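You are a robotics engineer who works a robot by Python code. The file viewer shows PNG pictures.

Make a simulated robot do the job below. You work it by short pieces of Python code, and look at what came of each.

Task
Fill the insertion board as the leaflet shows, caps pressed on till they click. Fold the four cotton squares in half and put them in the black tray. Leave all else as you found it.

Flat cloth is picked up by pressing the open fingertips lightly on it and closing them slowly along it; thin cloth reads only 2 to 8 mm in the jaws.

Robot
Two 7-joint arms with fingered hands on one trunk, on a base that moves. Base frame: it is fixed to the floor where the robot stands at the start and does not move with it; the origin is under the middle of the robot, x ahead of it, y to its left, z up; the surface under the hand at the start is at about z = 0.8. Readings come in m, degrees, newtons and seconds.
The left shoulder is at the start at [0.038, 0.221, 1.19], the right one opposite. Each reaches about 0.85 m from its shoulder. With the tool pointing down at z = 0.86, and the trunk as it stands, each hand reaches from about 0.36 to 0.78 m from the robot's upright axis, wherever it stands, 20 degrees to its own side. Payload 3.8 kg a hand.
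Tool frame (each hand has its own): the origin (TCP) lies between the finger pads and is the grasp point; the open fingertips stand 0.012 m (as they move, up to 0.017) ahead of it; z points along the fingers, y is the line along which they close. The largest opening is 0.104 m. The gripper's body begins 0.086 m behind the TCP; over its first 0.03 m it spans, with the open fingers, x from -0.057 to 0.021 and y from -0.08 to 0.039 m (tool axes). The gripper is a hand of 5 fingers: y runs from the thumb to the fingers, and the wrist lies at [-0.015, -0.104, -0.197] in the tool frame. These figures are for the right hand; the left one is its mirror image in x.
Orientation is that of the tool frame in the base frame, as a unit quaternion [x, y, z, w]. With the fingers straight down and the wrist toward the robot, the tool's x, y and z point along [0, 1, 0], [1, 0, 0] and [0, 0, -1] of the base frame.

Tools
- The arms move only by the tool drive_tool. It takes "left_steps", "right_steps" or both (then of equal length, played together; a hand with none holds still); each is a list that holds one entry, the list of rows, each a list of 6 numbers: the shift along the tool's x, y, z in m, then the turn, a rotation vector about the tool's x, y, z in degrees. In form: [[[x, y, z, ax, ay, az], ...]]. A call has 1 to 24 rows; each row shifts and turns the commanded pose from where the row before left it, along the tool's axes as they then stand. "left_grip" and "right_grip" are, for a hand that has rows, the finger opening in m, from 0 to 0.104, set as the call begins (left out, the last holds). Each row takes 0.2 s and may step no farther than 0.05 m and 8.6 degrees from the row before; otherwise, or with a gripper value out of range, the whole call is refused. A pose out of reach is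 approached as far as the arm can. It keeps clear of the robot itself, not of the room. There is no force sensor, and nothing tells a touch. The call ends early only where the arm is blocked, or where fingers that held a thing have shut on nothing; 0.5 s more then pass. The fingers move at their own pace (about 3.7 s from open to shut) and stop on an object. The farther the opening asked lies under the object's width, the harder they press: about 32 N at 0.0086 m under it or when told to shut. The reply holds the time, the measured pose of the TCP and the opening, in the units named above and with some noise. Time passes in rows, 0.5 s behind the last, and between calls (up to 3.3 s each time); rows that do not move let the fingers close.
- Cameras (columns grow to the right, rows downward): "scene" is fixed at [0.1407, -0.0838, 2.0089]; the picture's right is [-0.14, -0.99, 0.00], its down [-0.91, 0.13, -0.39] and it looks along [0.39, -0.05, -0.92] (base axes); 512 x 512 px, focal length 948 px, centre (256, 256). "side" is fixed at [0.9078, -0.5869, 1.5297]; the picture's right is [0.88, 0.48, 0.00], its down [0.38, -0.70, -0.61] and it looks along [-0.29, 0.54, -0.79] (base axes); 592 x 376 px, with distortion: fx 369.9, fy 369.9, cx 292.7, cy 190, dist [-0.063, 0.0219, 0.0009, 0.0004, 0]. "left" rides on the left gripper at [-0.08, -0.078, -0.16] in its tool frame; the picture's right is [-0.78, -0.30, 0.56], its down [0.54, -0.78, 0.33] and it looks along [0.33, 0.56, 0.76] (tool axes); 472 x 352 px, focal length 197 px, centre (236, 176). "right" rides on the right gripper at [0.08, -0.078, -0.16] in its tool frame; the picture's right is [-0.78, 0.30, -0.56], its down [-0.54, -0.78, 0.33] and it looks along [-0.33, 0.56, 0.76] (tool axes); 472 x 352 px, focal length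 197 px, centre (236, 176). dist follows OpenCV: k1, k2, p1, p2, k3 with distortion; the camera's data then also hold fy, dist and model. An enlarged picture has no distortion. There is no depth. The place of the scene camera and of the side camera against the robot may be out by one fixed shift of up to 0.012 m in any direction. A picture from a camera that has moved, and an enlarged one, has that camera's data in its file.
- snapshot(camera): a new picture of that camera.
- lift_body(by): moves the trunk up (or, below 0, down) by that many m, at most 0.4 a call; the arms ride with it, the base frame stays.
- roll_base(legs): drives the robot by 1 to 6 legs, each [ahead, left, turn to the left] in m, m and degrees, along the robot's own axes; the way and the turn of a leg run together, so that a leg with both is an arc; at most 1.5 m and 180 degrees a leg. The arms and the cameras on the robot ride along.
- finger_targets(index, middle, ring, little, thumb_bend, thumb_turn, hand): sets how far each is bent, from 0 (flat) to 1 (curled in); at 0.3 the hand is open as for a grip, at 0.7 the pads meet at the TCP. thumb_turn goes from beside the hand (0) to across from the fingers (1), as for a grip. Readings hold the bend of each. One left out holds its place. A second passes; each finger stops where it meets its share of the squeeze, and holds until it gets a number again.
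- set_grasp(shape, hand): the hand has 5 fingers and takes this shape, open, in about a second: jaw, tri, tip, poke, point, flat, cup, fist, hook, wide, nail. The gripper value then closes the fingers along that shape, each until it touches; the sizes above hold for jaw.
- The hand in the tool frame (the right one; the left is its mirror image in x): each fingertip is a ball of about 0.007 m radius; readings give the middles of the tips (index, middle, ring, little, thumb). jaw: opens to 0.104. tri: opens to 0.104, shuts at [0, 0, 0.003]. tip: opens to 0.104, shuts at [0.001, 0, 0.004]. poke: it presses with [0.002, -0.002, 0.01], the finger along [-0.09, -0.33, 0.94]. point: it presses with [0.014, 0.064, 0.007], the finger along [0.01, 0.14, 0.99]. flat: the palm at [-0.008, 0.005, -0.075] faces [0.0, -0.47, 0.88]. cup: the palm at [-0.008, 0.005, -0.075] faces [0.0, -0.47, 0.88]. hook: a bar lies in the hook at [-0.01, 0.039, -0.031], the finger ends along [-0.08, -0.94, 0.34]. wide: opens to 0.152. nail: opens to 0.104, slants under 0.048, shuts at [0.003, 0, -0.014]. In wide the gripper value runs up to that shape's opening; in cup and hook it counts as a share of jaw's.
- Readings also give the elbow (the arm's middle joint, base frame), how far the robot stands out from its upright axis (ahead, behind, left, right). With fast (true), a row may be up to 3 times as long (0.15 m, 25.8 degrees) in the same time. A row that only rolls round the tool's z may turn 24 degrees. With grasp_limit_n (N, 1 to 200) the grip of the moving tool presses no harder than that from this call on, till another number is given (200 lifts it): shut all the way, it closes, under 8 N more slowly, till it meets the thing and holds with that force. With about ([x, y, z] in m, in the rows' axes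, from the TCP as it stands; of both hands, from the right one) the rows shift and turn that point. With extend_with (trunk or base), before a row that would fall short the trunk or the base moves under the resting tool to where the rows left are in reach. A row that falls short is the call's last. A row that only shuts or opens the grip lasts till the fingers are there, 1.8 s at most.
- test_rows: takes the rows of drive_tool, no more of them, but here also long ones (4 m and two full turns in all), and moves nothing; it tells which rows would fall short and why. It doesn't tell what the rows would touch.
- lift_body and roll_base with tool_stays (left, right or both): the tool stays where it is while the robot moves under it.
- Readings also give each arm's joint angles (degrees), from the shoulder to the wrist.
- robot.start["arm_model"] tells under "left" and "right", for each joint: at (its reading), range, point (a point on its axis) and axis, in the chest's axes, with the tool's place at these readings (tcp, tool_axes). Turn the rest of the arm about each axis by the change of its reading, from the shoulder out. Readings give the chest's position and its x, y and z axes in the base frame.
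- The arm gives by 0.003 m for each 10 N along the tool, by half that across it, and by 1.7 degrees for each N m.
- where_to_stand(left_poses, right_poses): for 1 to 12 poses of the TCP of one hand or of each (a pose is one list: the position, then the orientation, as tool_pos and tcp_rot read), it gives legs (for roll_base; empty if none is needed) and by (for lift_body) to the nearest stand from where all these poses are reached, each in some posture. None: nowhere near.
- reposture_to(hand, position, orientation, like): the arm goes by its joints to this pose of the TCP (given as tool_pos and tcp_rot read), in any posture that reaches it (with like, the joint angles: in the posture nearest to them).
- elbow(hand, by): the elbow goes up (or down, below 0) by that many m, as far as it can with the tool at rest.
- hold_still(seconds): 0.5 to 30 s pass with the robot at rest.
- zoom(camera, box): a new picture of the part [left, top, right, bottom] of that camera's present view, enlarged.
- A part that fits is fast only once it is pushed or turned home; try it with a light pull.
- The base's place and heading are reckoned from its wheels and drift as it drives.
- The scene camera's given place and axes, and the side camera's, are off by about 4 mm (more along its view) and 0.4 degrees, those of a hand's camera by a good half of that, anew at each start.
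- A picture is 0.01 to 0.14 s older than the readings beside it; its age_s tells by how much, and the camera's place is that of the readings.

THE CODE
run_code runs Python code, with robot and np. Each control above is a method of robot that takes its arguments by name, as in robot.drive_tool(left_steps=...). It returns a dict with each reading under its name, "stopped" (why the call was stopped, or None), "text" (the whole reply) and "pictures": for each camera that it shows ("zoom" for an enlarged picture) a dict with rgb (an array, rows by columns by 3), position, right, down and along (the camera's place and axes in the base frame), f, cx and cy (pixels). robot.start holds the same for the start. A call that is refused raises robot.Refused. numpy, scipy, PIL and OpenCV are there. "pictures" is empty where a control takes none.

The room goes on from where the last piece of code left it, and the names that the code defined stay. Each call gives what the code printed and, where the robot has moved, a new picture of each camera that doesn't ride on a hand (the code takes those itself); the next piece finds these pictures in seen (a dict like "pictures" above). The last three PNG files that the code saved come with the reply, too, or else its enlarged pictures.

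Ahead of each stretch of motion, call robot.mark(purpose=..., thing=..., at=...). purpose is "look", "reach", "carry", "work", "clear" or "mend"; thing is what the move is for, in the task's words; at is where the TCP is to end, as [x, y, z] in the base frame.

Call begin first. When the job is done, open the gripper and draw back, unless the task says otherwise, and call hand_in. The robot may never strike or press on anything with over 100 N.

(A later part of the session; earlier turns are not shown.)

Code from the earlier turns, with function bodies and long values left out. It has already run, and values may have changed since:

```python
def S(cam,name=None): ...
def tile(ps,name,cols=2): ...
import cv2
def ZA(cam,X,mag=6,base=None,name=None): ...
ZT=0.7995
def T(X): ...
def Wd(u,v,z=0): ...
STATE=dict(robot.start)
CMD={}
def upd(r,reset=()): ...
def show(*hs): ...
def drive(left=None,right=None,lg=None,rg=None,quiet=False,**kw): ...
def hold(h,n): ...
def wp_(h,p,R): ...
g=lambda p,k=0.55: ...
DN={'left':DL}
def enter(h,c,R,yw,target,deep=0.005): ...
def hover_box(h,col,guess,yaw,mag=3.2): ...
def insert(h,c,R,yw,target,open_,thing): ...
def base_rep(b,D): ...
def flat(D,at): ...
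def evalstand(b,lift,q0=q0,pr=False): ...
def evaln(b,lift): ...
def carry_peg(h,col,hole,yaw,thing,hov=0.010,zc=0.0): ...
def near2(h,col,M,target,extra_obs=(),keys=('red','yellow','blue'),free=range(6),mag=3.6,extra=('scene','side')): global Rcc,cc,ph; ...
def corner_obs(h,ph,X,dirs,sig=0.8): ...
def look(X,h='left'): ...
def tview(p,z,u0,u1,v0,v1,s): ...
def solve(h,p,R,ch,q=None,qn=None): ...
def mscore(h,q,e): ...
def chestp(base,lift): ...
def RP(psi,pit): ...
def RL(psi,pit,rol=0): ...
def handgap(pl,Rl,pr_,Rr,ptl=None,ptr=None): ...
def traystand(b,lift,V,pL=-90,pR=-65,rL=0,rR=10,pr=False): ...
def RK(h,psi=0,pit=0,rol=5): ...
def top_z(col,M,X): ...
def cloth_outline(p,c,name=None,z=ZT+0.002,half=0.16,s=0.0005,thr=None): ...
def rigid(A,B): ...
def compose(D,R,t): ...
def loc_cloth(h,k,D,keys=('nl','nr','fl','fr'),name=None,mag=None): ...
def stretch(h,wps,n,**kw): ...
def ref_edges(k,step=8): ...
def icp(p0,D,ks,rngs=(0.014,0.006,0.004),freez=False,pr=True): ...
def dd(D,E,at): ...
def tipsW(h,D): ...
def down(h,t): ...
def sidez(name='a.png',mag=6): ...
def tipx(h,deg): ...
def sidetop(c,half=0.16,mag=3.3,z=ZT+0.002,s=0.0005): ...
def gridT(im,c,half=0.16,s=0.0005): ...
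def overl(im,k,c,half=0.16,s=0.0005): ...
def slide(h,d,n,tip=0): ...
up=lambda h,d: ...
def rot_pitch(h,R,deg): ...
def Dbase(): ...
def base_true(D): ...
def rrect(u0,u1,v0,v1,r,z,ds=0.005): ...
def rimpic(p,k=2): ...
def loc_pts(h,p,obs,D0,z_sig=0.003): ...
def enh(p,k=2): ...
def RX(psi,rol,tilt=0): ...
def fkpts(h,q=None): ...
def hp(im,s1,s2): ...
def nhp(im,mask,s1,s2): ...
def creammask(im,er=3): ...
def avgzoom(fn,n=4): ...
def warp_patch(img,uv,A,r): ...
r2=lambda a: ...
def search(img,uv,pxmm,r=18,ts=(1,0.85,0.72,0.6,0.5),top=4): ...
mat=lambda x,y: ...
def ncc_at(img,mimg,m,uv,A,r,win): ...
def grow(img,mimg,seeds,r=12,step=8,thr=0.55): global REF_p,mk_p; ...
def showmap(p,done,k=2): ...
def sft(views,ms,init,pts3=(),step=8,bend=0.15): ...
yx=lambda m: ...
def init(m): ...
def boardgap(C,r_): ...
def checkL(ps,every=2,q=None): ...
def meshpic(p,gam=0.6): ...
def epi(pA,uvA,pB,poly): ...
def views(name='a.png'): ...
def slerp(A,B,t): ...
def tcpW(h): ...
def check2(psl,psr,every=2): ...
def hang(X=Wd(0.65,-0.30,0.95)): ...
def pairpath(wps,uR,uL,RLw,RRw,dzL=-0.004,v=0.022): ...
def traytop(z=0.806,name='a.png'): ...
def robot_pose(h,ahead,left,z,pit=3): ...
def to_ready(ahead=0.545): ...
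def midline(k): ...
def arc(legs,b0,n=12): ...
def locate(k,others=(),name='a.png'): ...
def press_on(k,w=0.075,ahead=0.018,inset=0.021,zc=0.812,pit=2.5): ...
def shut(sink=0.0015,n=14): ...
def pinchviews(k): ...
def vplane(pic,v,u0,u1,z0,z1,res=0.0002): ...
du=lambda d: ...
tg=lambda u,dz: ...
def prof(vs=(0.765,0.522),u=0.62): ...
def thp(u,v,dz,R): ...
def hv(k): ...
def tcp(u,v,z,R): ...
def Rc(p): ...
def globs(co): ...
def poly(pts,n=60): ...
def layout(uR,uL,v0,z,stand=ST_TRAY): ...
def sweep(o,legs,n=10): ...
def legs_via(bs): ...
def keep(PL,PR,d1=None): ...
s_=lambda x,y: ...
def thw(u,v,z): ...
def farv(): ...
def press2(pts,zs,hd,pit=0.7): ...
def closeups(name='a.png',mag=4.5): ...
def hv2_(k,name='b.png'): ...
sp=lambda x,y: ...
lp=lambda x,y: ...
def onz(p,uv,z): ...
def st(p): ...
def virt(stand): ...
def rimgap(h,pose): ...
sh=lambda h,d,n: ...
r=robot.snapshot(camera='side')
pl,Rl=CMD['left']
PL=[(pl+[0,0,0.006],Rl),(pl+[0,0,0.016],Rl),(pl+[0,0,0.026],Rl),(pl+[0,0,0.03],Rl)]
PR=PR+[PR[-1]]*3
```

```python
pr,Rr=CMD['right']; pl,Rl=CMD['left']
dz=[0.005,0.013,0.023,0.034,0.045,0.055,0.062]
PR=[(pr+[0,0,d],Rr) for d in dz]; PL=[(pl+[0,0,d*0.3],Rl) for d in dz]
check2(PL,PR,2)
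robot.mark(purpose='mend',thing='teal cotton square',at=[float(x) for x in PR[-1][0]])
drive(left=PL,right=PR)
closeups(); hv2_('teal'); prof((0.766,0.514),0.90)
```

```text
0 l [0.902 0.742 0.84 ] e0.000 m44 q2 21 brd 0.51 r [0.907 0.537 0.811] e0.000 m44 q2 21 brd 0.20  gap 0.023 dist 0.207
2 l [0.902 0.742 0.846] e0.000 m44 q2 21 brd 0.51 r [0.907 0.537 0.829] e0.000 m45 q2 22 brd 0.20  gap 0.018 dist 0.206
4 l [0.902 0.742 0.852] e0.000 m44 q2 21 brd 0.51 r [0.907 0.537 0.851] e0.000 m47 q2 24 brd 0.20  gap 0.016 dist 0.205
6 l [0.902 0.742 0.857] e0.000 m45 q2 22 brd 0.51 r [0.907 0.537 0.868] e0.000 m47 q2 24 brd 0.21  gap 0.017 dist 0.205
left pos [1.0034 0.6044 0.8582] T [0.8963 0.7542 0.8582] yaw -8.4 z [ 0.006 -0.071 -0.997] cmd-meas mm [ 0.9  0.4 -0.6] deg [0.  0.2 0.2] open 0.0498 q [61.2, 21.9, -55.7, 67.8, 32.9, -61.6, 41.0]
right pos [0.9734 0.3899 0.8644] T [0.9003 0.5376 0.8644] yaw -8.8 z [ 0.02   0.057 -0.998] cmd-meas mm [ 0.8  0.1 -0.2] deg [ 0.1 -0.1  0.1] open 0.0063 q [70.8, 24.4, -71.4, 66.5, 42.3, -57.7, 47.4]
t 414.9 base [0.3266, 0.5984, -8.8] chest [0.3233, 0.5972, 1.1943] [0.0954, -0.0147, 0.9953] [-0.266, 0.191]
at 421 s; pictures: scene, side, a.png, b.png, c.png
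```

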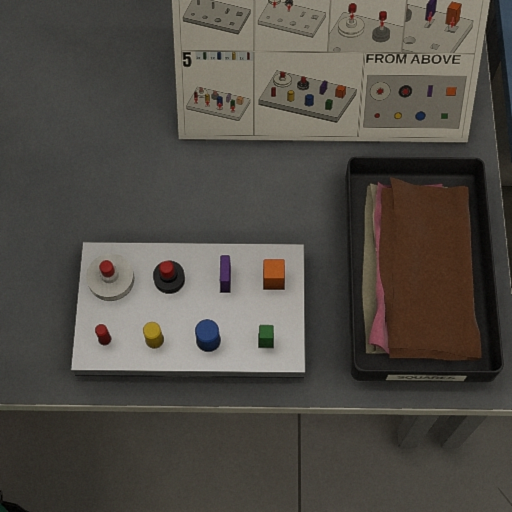

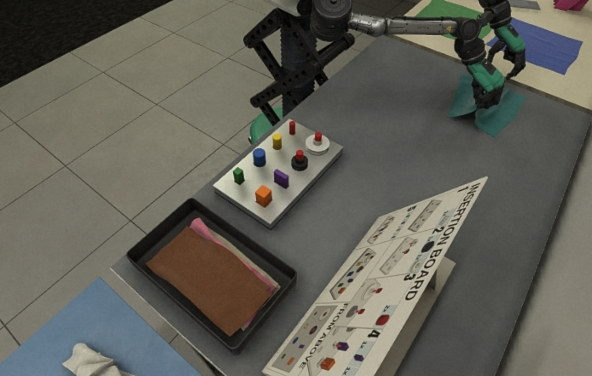

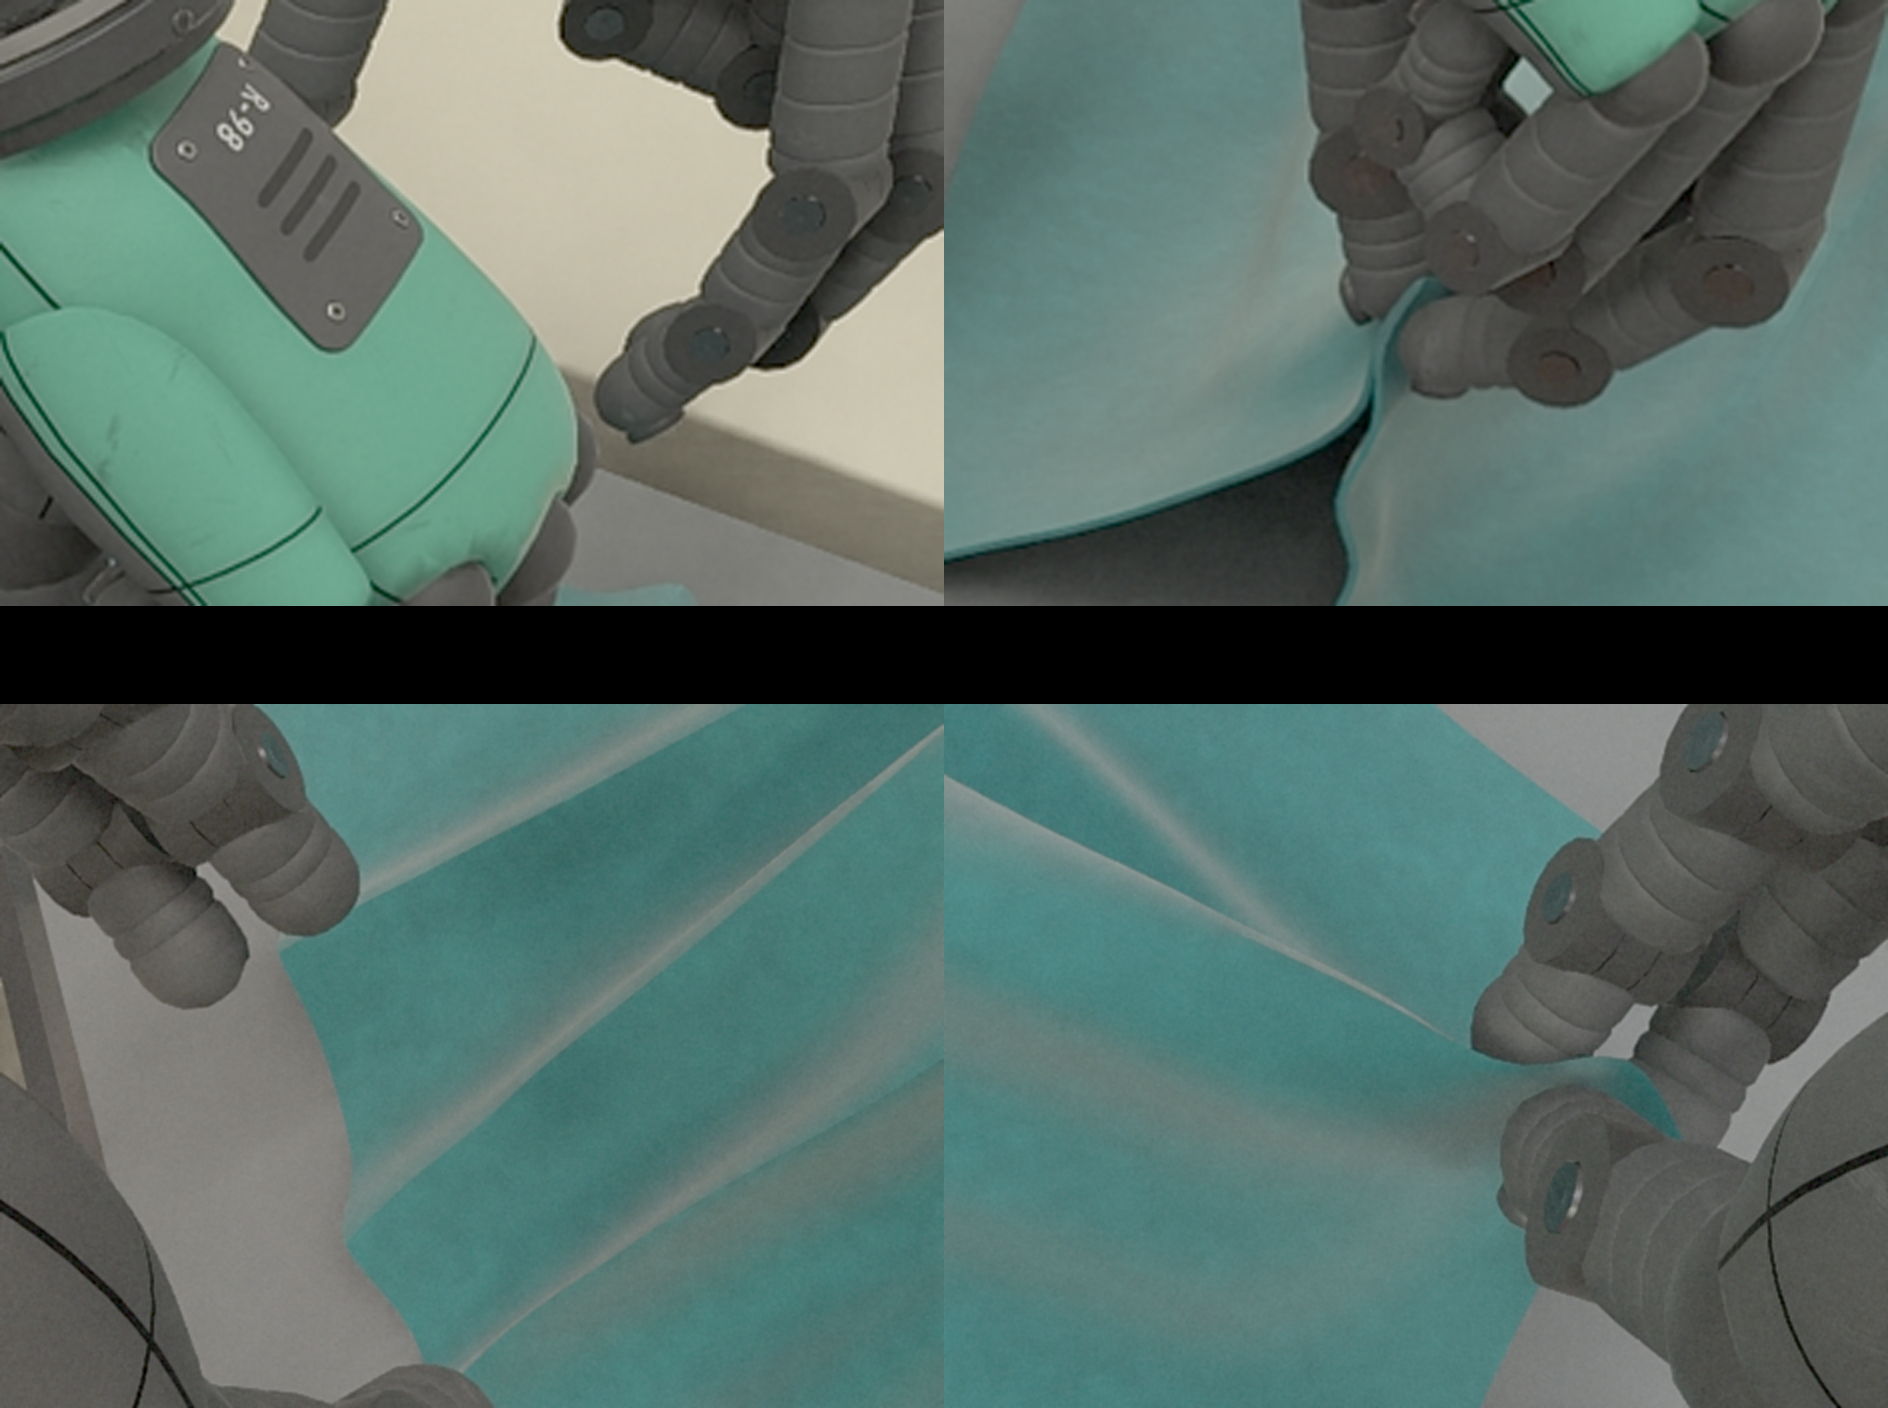

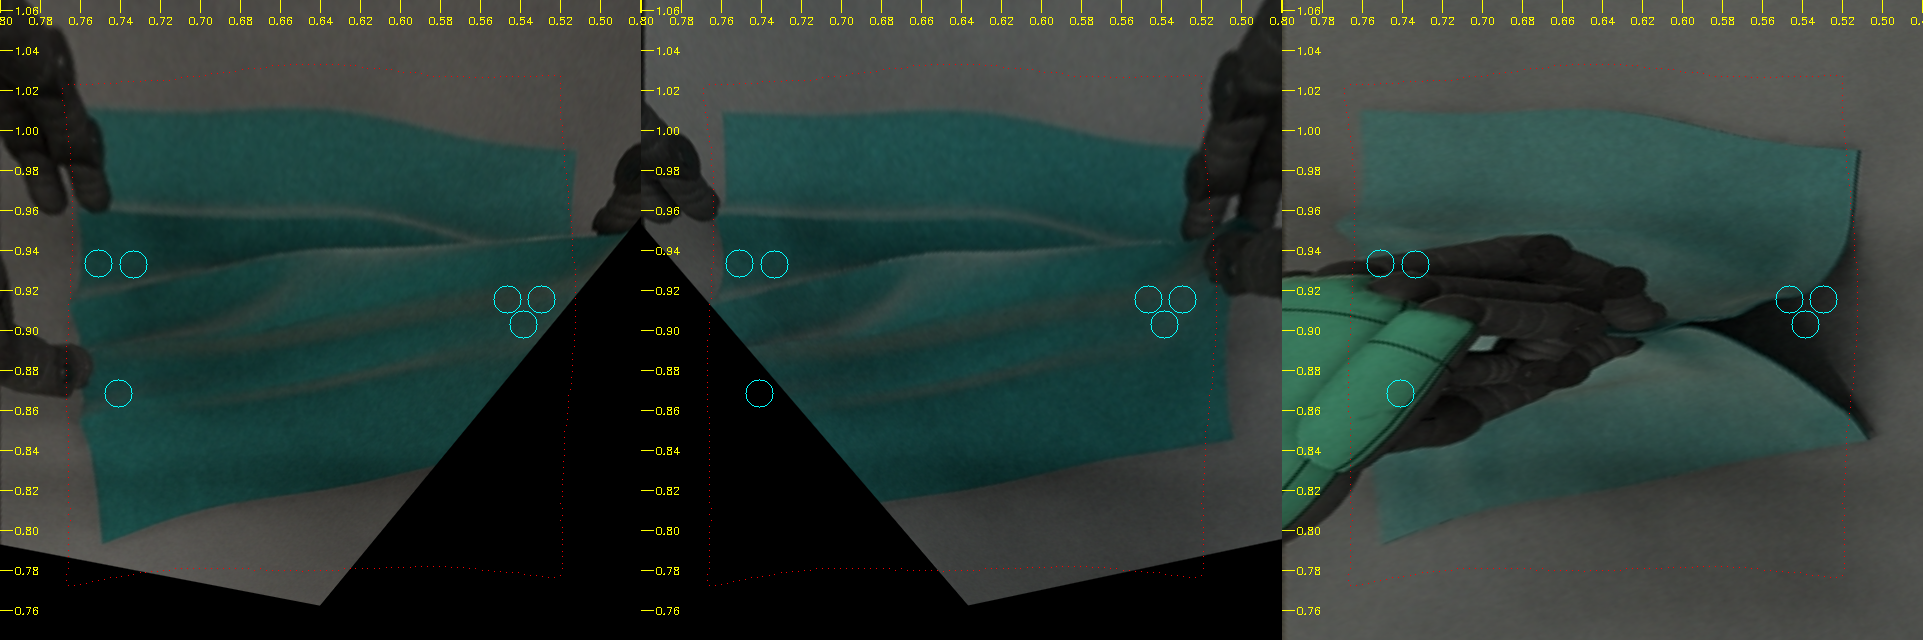

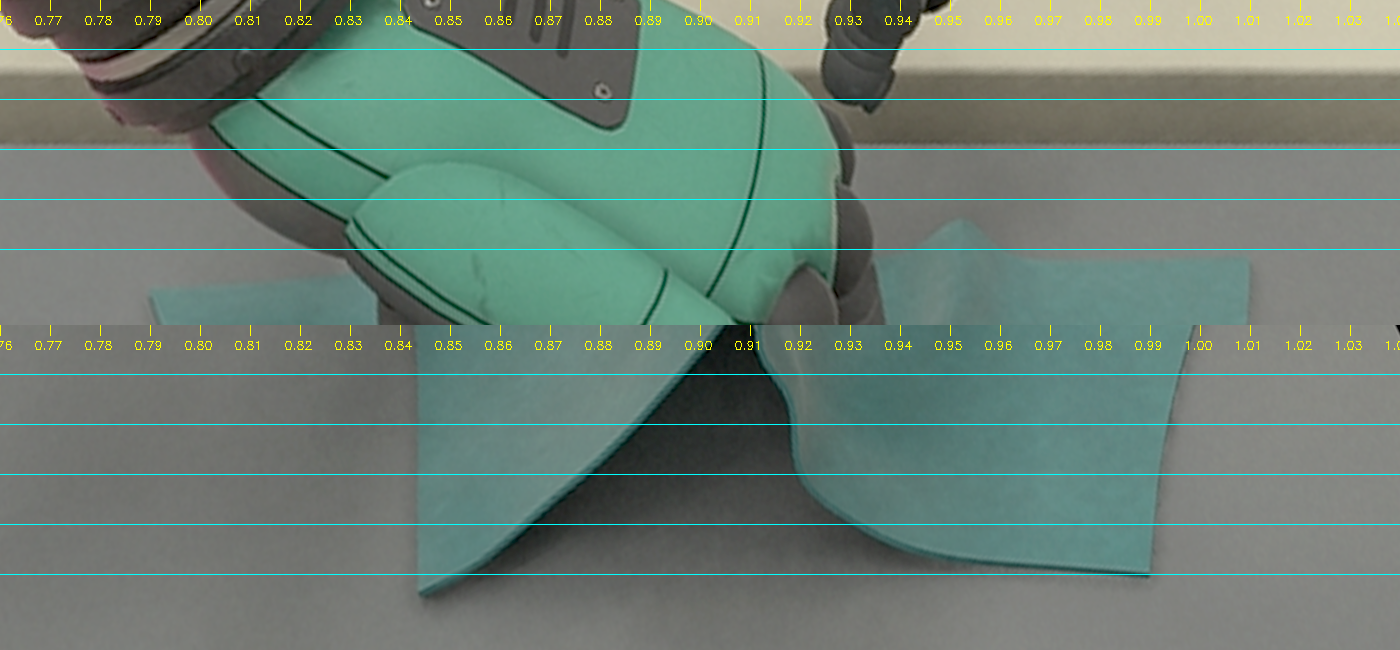

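```python
ims=[]
for h,mag in(('left',2.2),('right',3.5)):
    p=S(h); X=DN[h].rep(Wd(0.905,0.73,0.805)); z=avgzoom(lambda:ZA(h,X,mag,p),4)
    q=dict(DN[h].pic(z),rgb=z['rgb'].astype(np.uint8)); print(h,T(q['position']))
    im=tview(q,ZT+0.002,0.78,1.03,0.66,0.79,0.00025); im=np.clip((im/255.)**0.6*255,0,255).astype(np.uint8)
    for u in np.arange(0.79,1.025,0.01):
        y=int((1.03-u)/0.00025); cv2.line(im,(0,y),(14,y),(255,255,0),1); cv2.putText(im,'%.2f'%u,(16,y+4),0,0.4,(255,255,0))
    for v in np.arange(0.68,0.785,0.02):
        x=int((0.79-v)/0.00025); cv2.line(im,(x,0),(x,14),(255,255,0),1); cv2.putText(im,'%.2f'%v,(x-14,28),0,0.4,(255,255,0))
    ims.append(im); ims.append(cv2.resize(g(z,0.55),None,fx=1,fy=1))
tile([ims[0],ims[2]],'a.png',2); tile([cv2.resize(i,None,fx=2,fy=2) for i in (ims[1],ims[3])],'b.png',2)
```

```text
left [0.8218 0.6716 1.0217]
right [0.8261 0.6078 1.0316]
at 423 s; pictures: a.png, b.png
```

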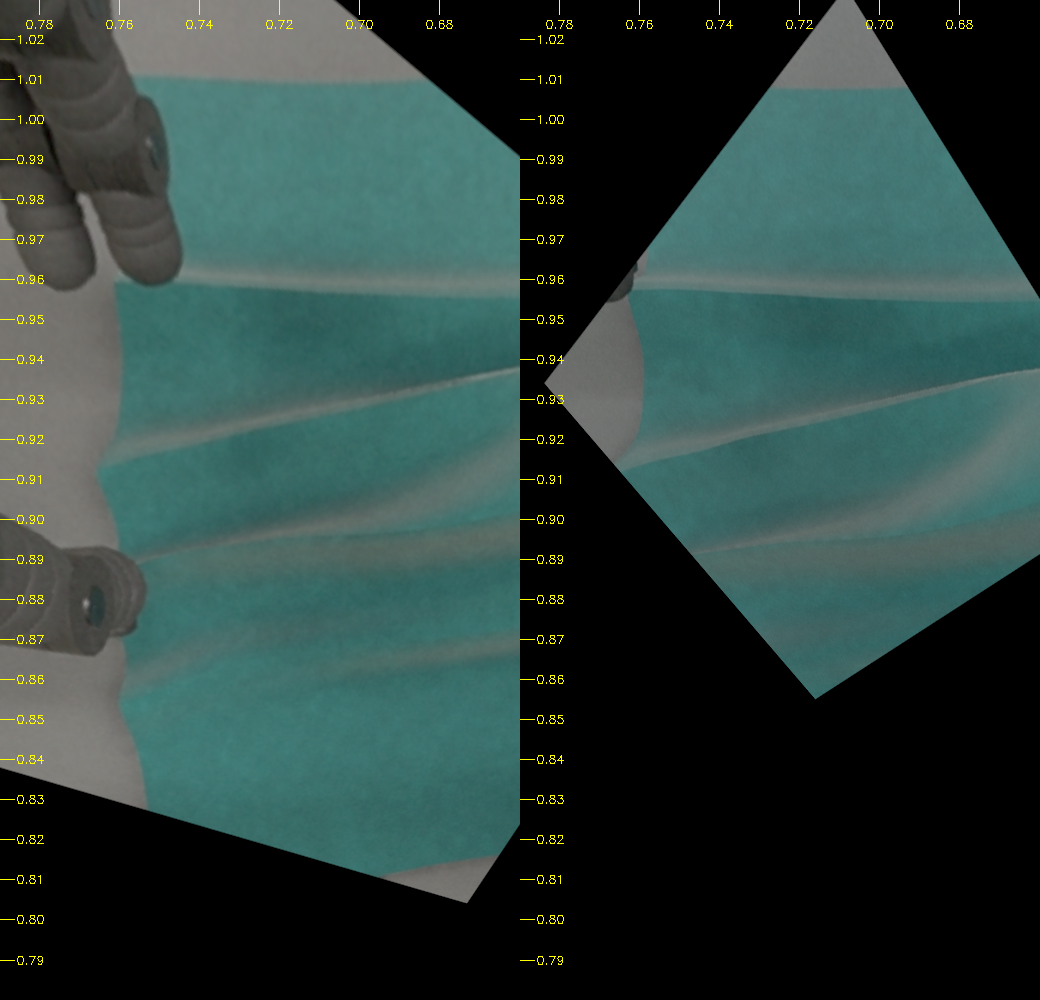

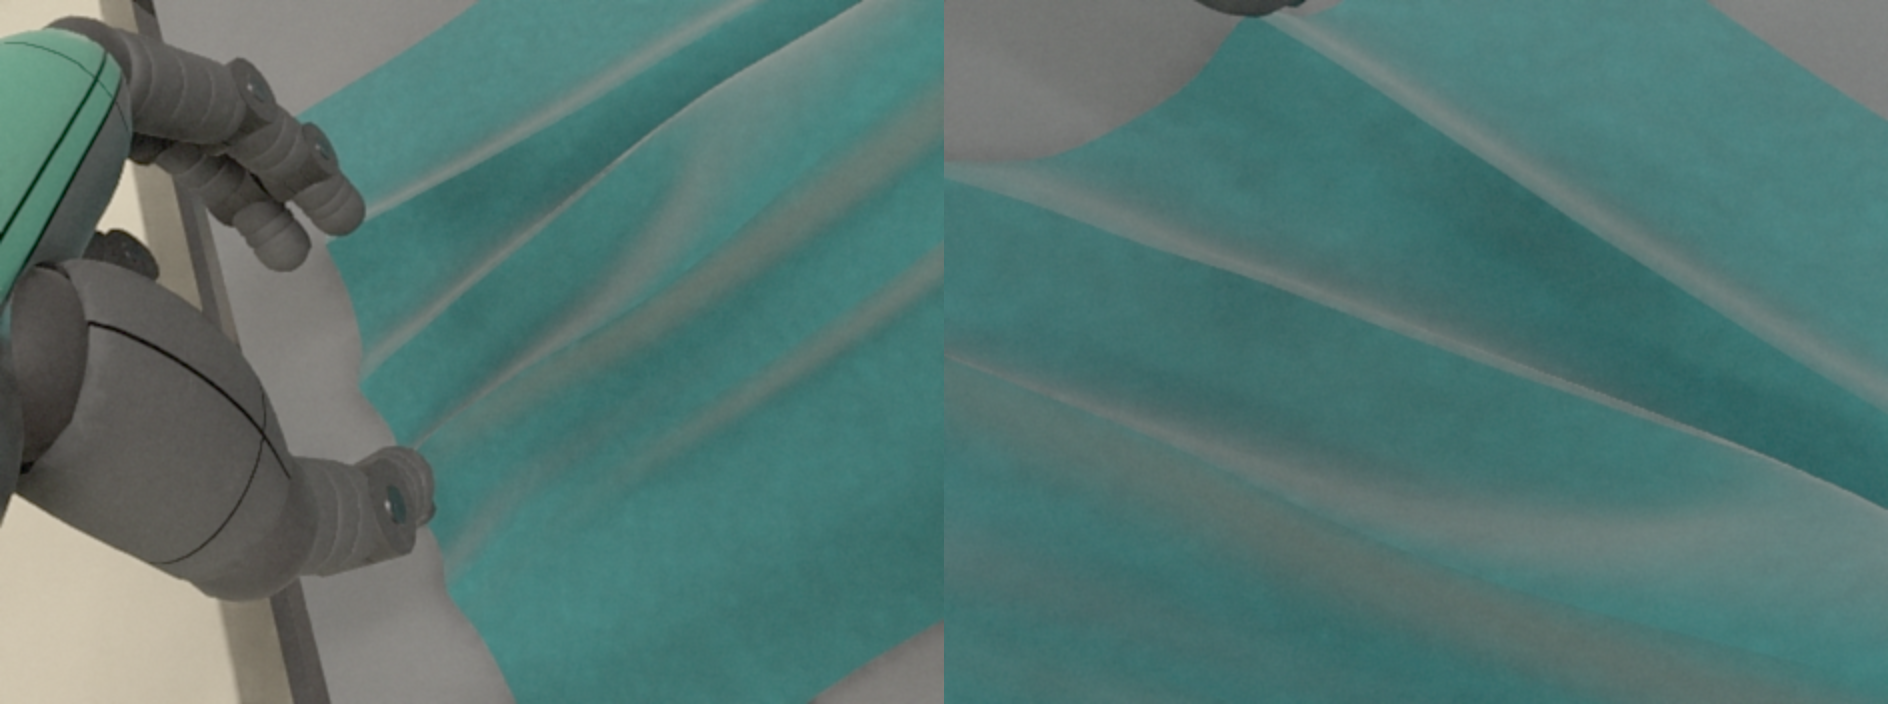

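```python
RLp=CMD['left'][1]
def Lp(u,v,z):
    p,_=wp_('left',Wd(u,v,0.814),np.eye(3)); p[2]=z; return (p,RLp)
PL=[Lp(0.909,0.740,0.848),Lp(0.915,0.737,0.834),Lp(0.915,0.7365,0.823),Lp(0.910,0.7365,0.816),Lp(0.906,0.7365,0.8115),Lp(0.906,0.7365,0.809)]
check2(PL,hold('right',6),2)
robot.mark(purpose='reach',thing='teal cotton square',at=[float(x) for x in PL[-1][0]])
drive(left=PL,lg=0.044,grasp_limit_n=32)
h='left'; print(h,[T(x).round(4) for x in tipsW(h,DN[h])[[0,1,4]]],STATE['right_opening'])
closeups(); hv2_('teal')
```

```text
0 l [0.909 0.74  0.848] e0.000 m43 q2 20 brd 0.51 r [0.907 0.537 0.868] e0.000 m47 q2 24 brd 0.21  gap 0.017 dist 0.204
2 l [0.915 0.736 0.823] e0.000 m40 q2 17 brd 0.50 r [0.907 0.537 0.868] e0.000 m47 q2 24 brd 0.21  gap 0.028 dist 0.205
4 l [0.906 0.736 0.811] e0.000 m41 q2 18 brd 0.50 r [0.907 0.537 0.868] e0.000 m47 q2 24 brd 0.21  gap 0.035 dist 0.207
5 l [0.906 0.736 0.809] e0.000 m41 q2 18 brd 0.50 r [0.907 0.537 0.868] e0.000 m47 q2 24 brd 0.21  gap 0.037 dist 0.208
left pos [1.0079 0.5978 0.8135] T [0.9018 0.7484 0.8135] yaw -8.5 z [ 0.01  -0.073 -0.997] cmd-meas mm [-0.6  1.  -4.5] deg [0.1 0.5 0.3] open 0.0441 q [59.2, 18.1, -56.6, 60.1, 30.4, -55.0, 40.6]
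t 424.1 base [0.3266, 0.5984, -8.8] chest [0.3225, 0.5972, 1.1945] [0.0945, -0.0147, 0.9954] [-0.266, 0.191]
left [array([0.9356, 0.7268, 0.8103]), array([0.9366, 0.7443, 0.8088]), array([0.8779, 0.7355, 0.8099])] 0.0063
at 425 s; pictures: scene, side, a.png, b.png
```

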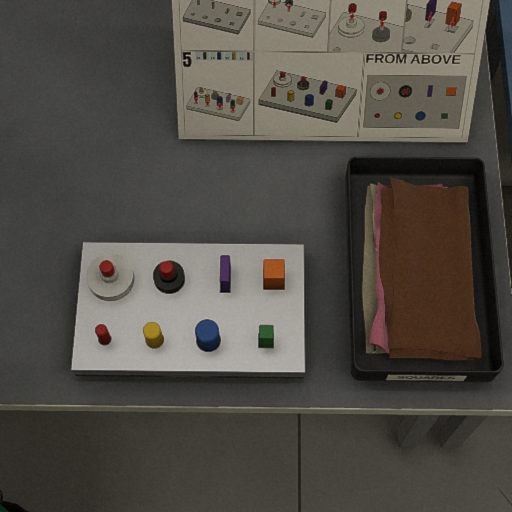

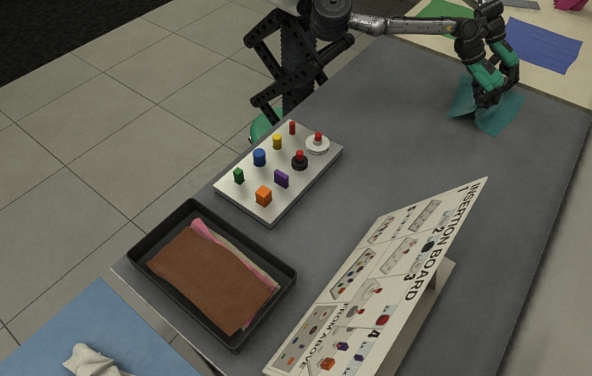

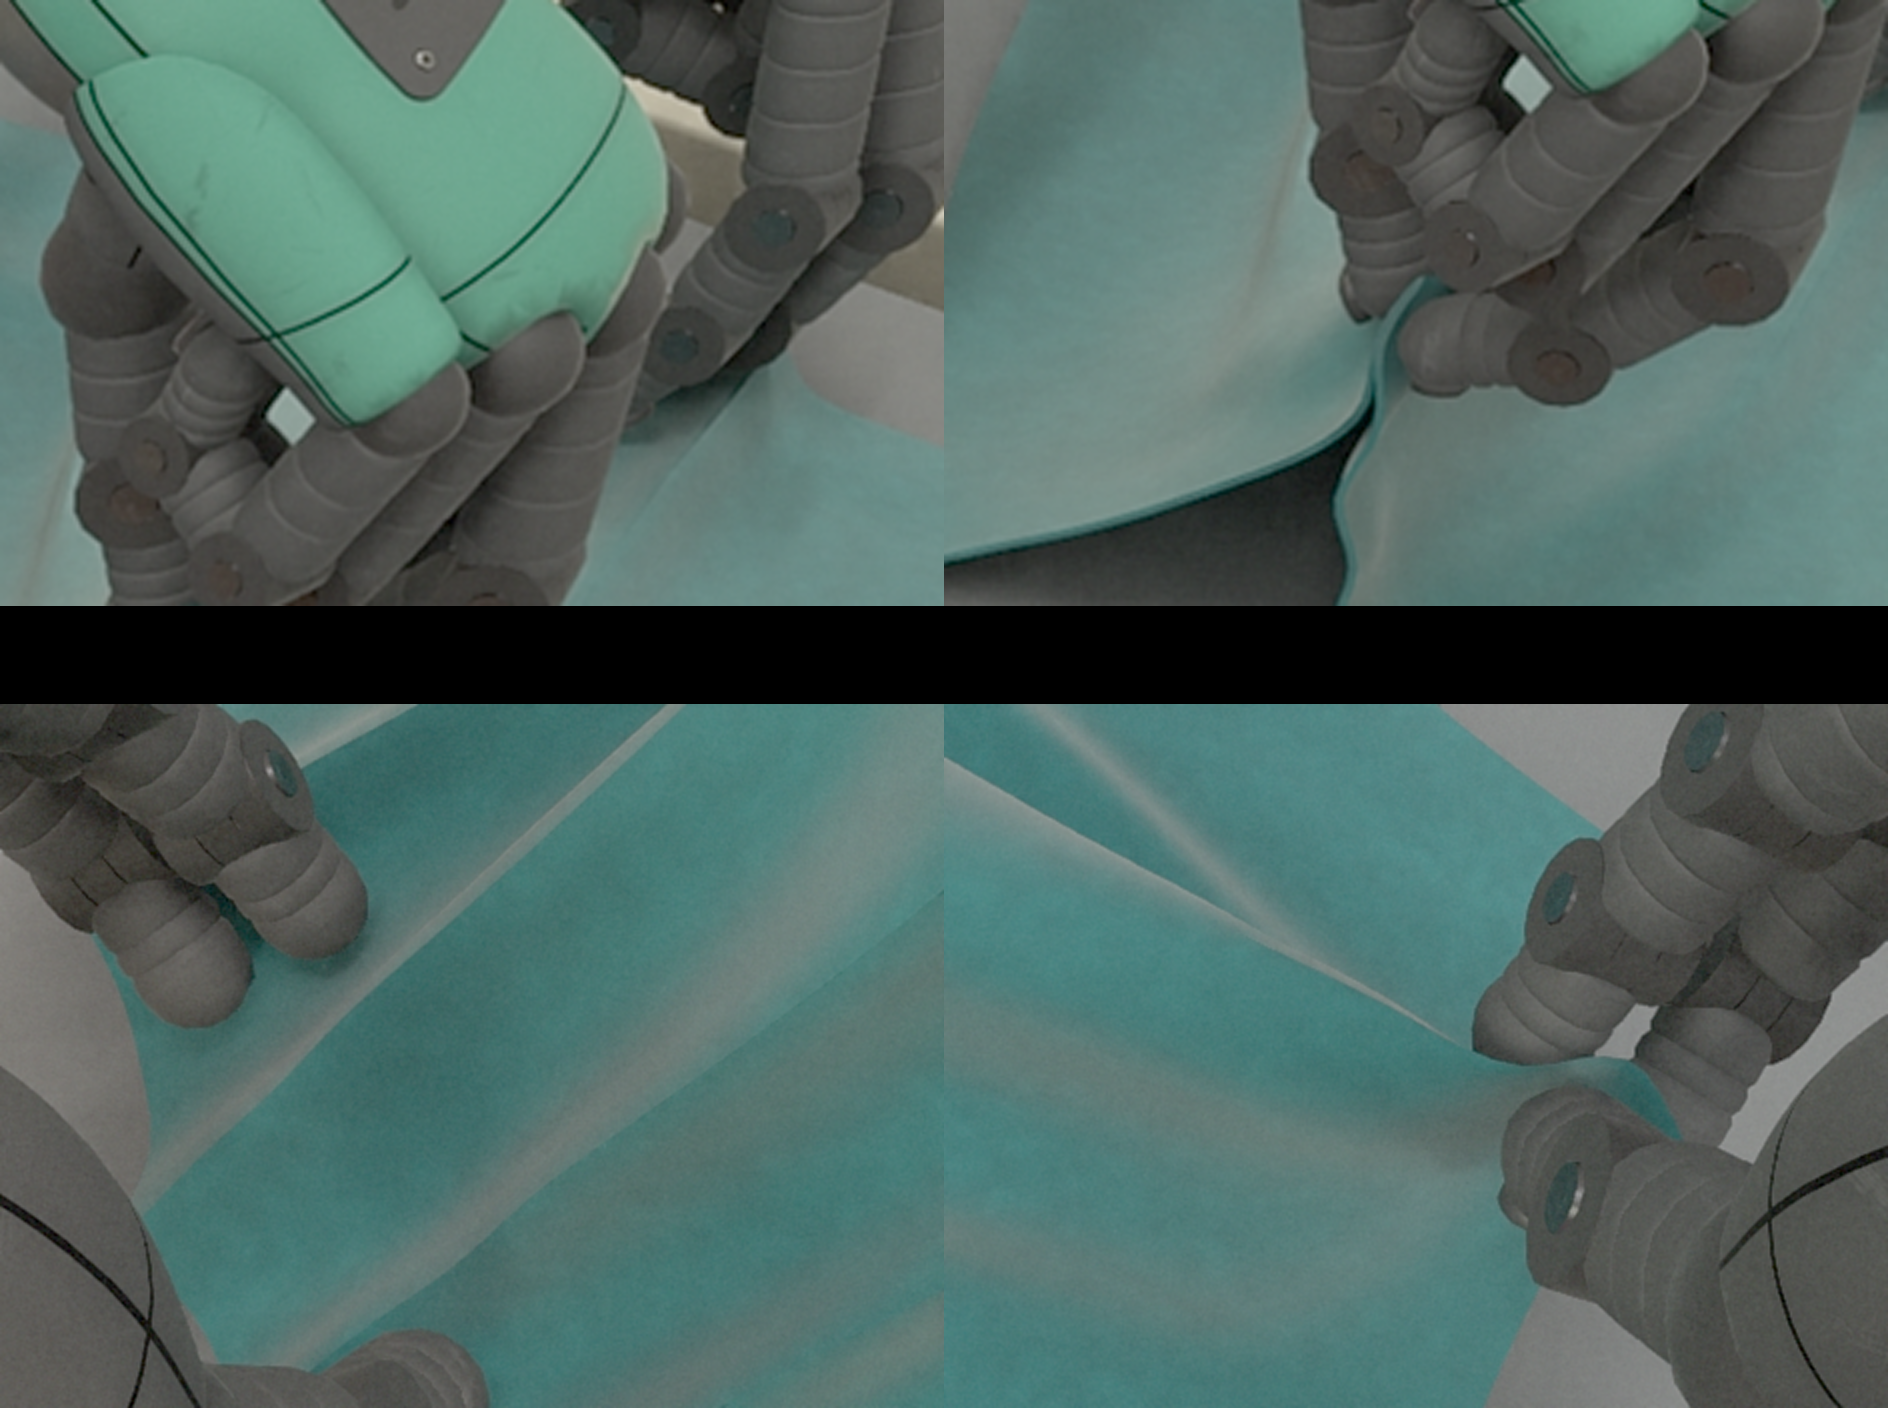

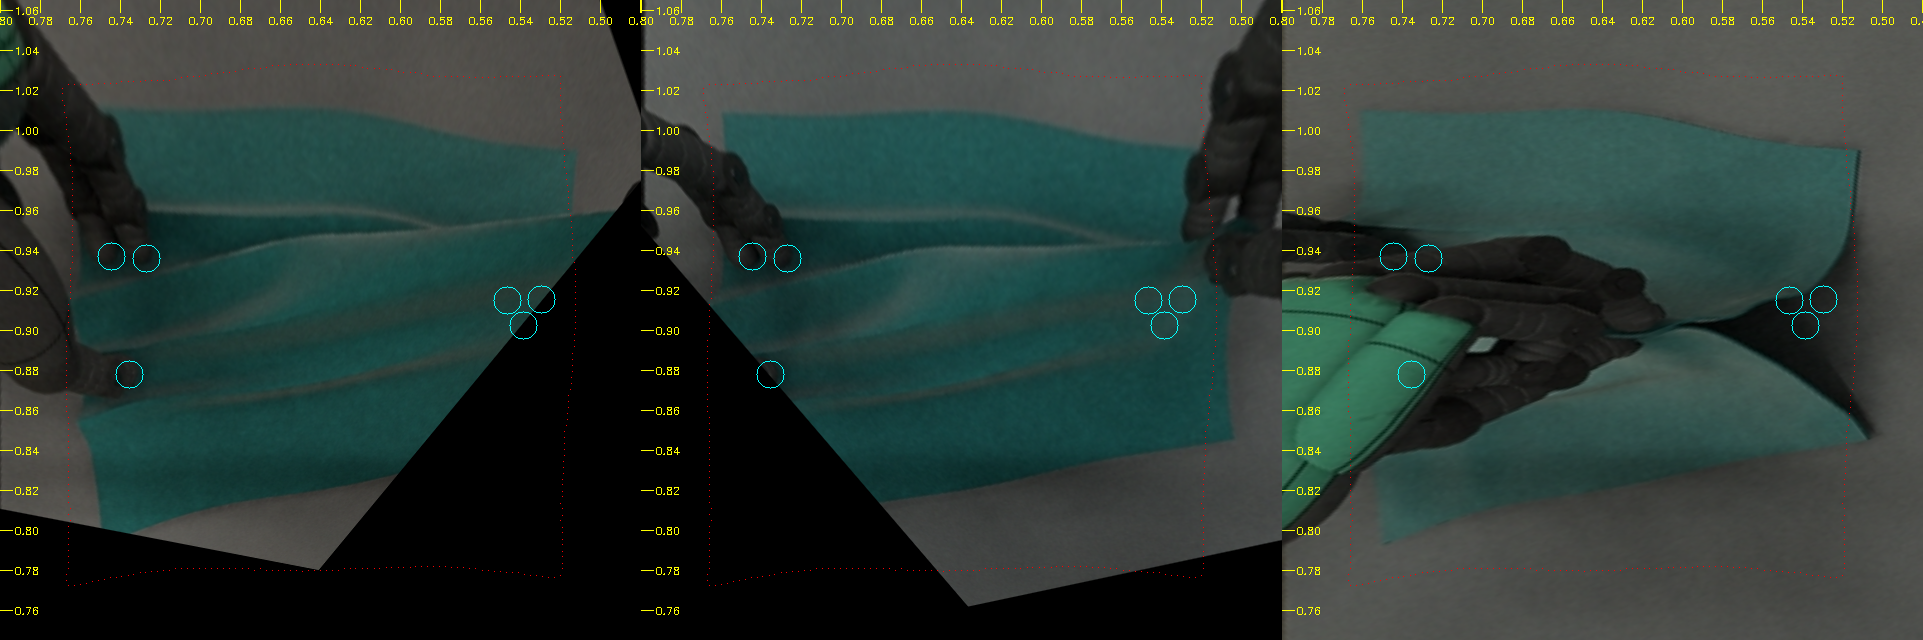

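```python
robot.mark(purpose='mend',thing='teal cotton square',at=[float(x) for x in Lp(0.9125,0.7365,0.809)[0]])
PL=[Lp(0.906,0.7365,0.817),Lp(0.909,0.7365,0.826),Lp(0.9135,0.7365,0.826),Lp(0.9135,0.7365,0.818),Lp(0.9125,0.7365,0.812),Lp(0.9125,0.7365,0.809)]
drive(left=PL,lg=0.034,grasp_limit_n=32)
h='left'; print(h,[T(x).round(4) for x in tipsW(h,DN[h])[[0,1,4]]],STATE['right_opening'])
closeups(); hv2_('teal')
```

```text
STOPPED: stopped in row 4 (left hand): the held thing left the tool; the commanded pose is now the measured one
time: 426.5
left_tool_pos: [1.0145, 0.5972, 0.8221]
left_tcp_rot: [0.757, 0.653, -0.022, 0.028]
left_opening: 0.0303
left_shape: tri
left_bend: [0.57, 0.57, 0.96, 0.97, 0.58, 1.0]
left_fingertips: [[-0.0088, 0.0238, 0.0039], [0.0088, 0.0239, 0.0043], [0.0251, -0.0067, -0.0558], [0.0362, -0.008, -0.0622], [-0.0007, -0.0239, 0.003]]
left_joint angles: [60.6, 17.3, -55.9, 58.5, 31.4, -55.8, 39.1]
left_elbow: [0.6469, 0.8349, 1.0408]
right_tool_pos: [0.9738, 0.3899, 0.8639]
right_tcp_rot: [0.759, 0.651, 0.027, -0.016]
right_opening: 0.0063
right_shape: tri
right_bend: [0.69, 0.7, 1.0, 1.0, 0.73, 1
left pos [1.0145 0.5972 0.8221] T [0.9084 0.7488 0.8221] yaw -8.4 z [ 0.003 -0.071 -0.997] cmd-meas mm [0. 0. 0.] deg [0. 0. 0.] open 0.0303 q [60.6, 17.3, -55.9, 58.5, 31.4, -55.8, 39.1]
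t 426.5 base [0.3265, 0.5984, -8.8] chest [0.3233, 0.5973, 1.1943] [0.0957, -0.0148, 0.9953] [-0.266, 0.19]
left [array([0.9373, 0.7273, 0.8188]), array([0.9372, 0.7448, 0.8171]), array([0.8895, 0.7349, 0.8184])] 0.0063
at 431 s; pictures: scene, side, a.png, b.png
```

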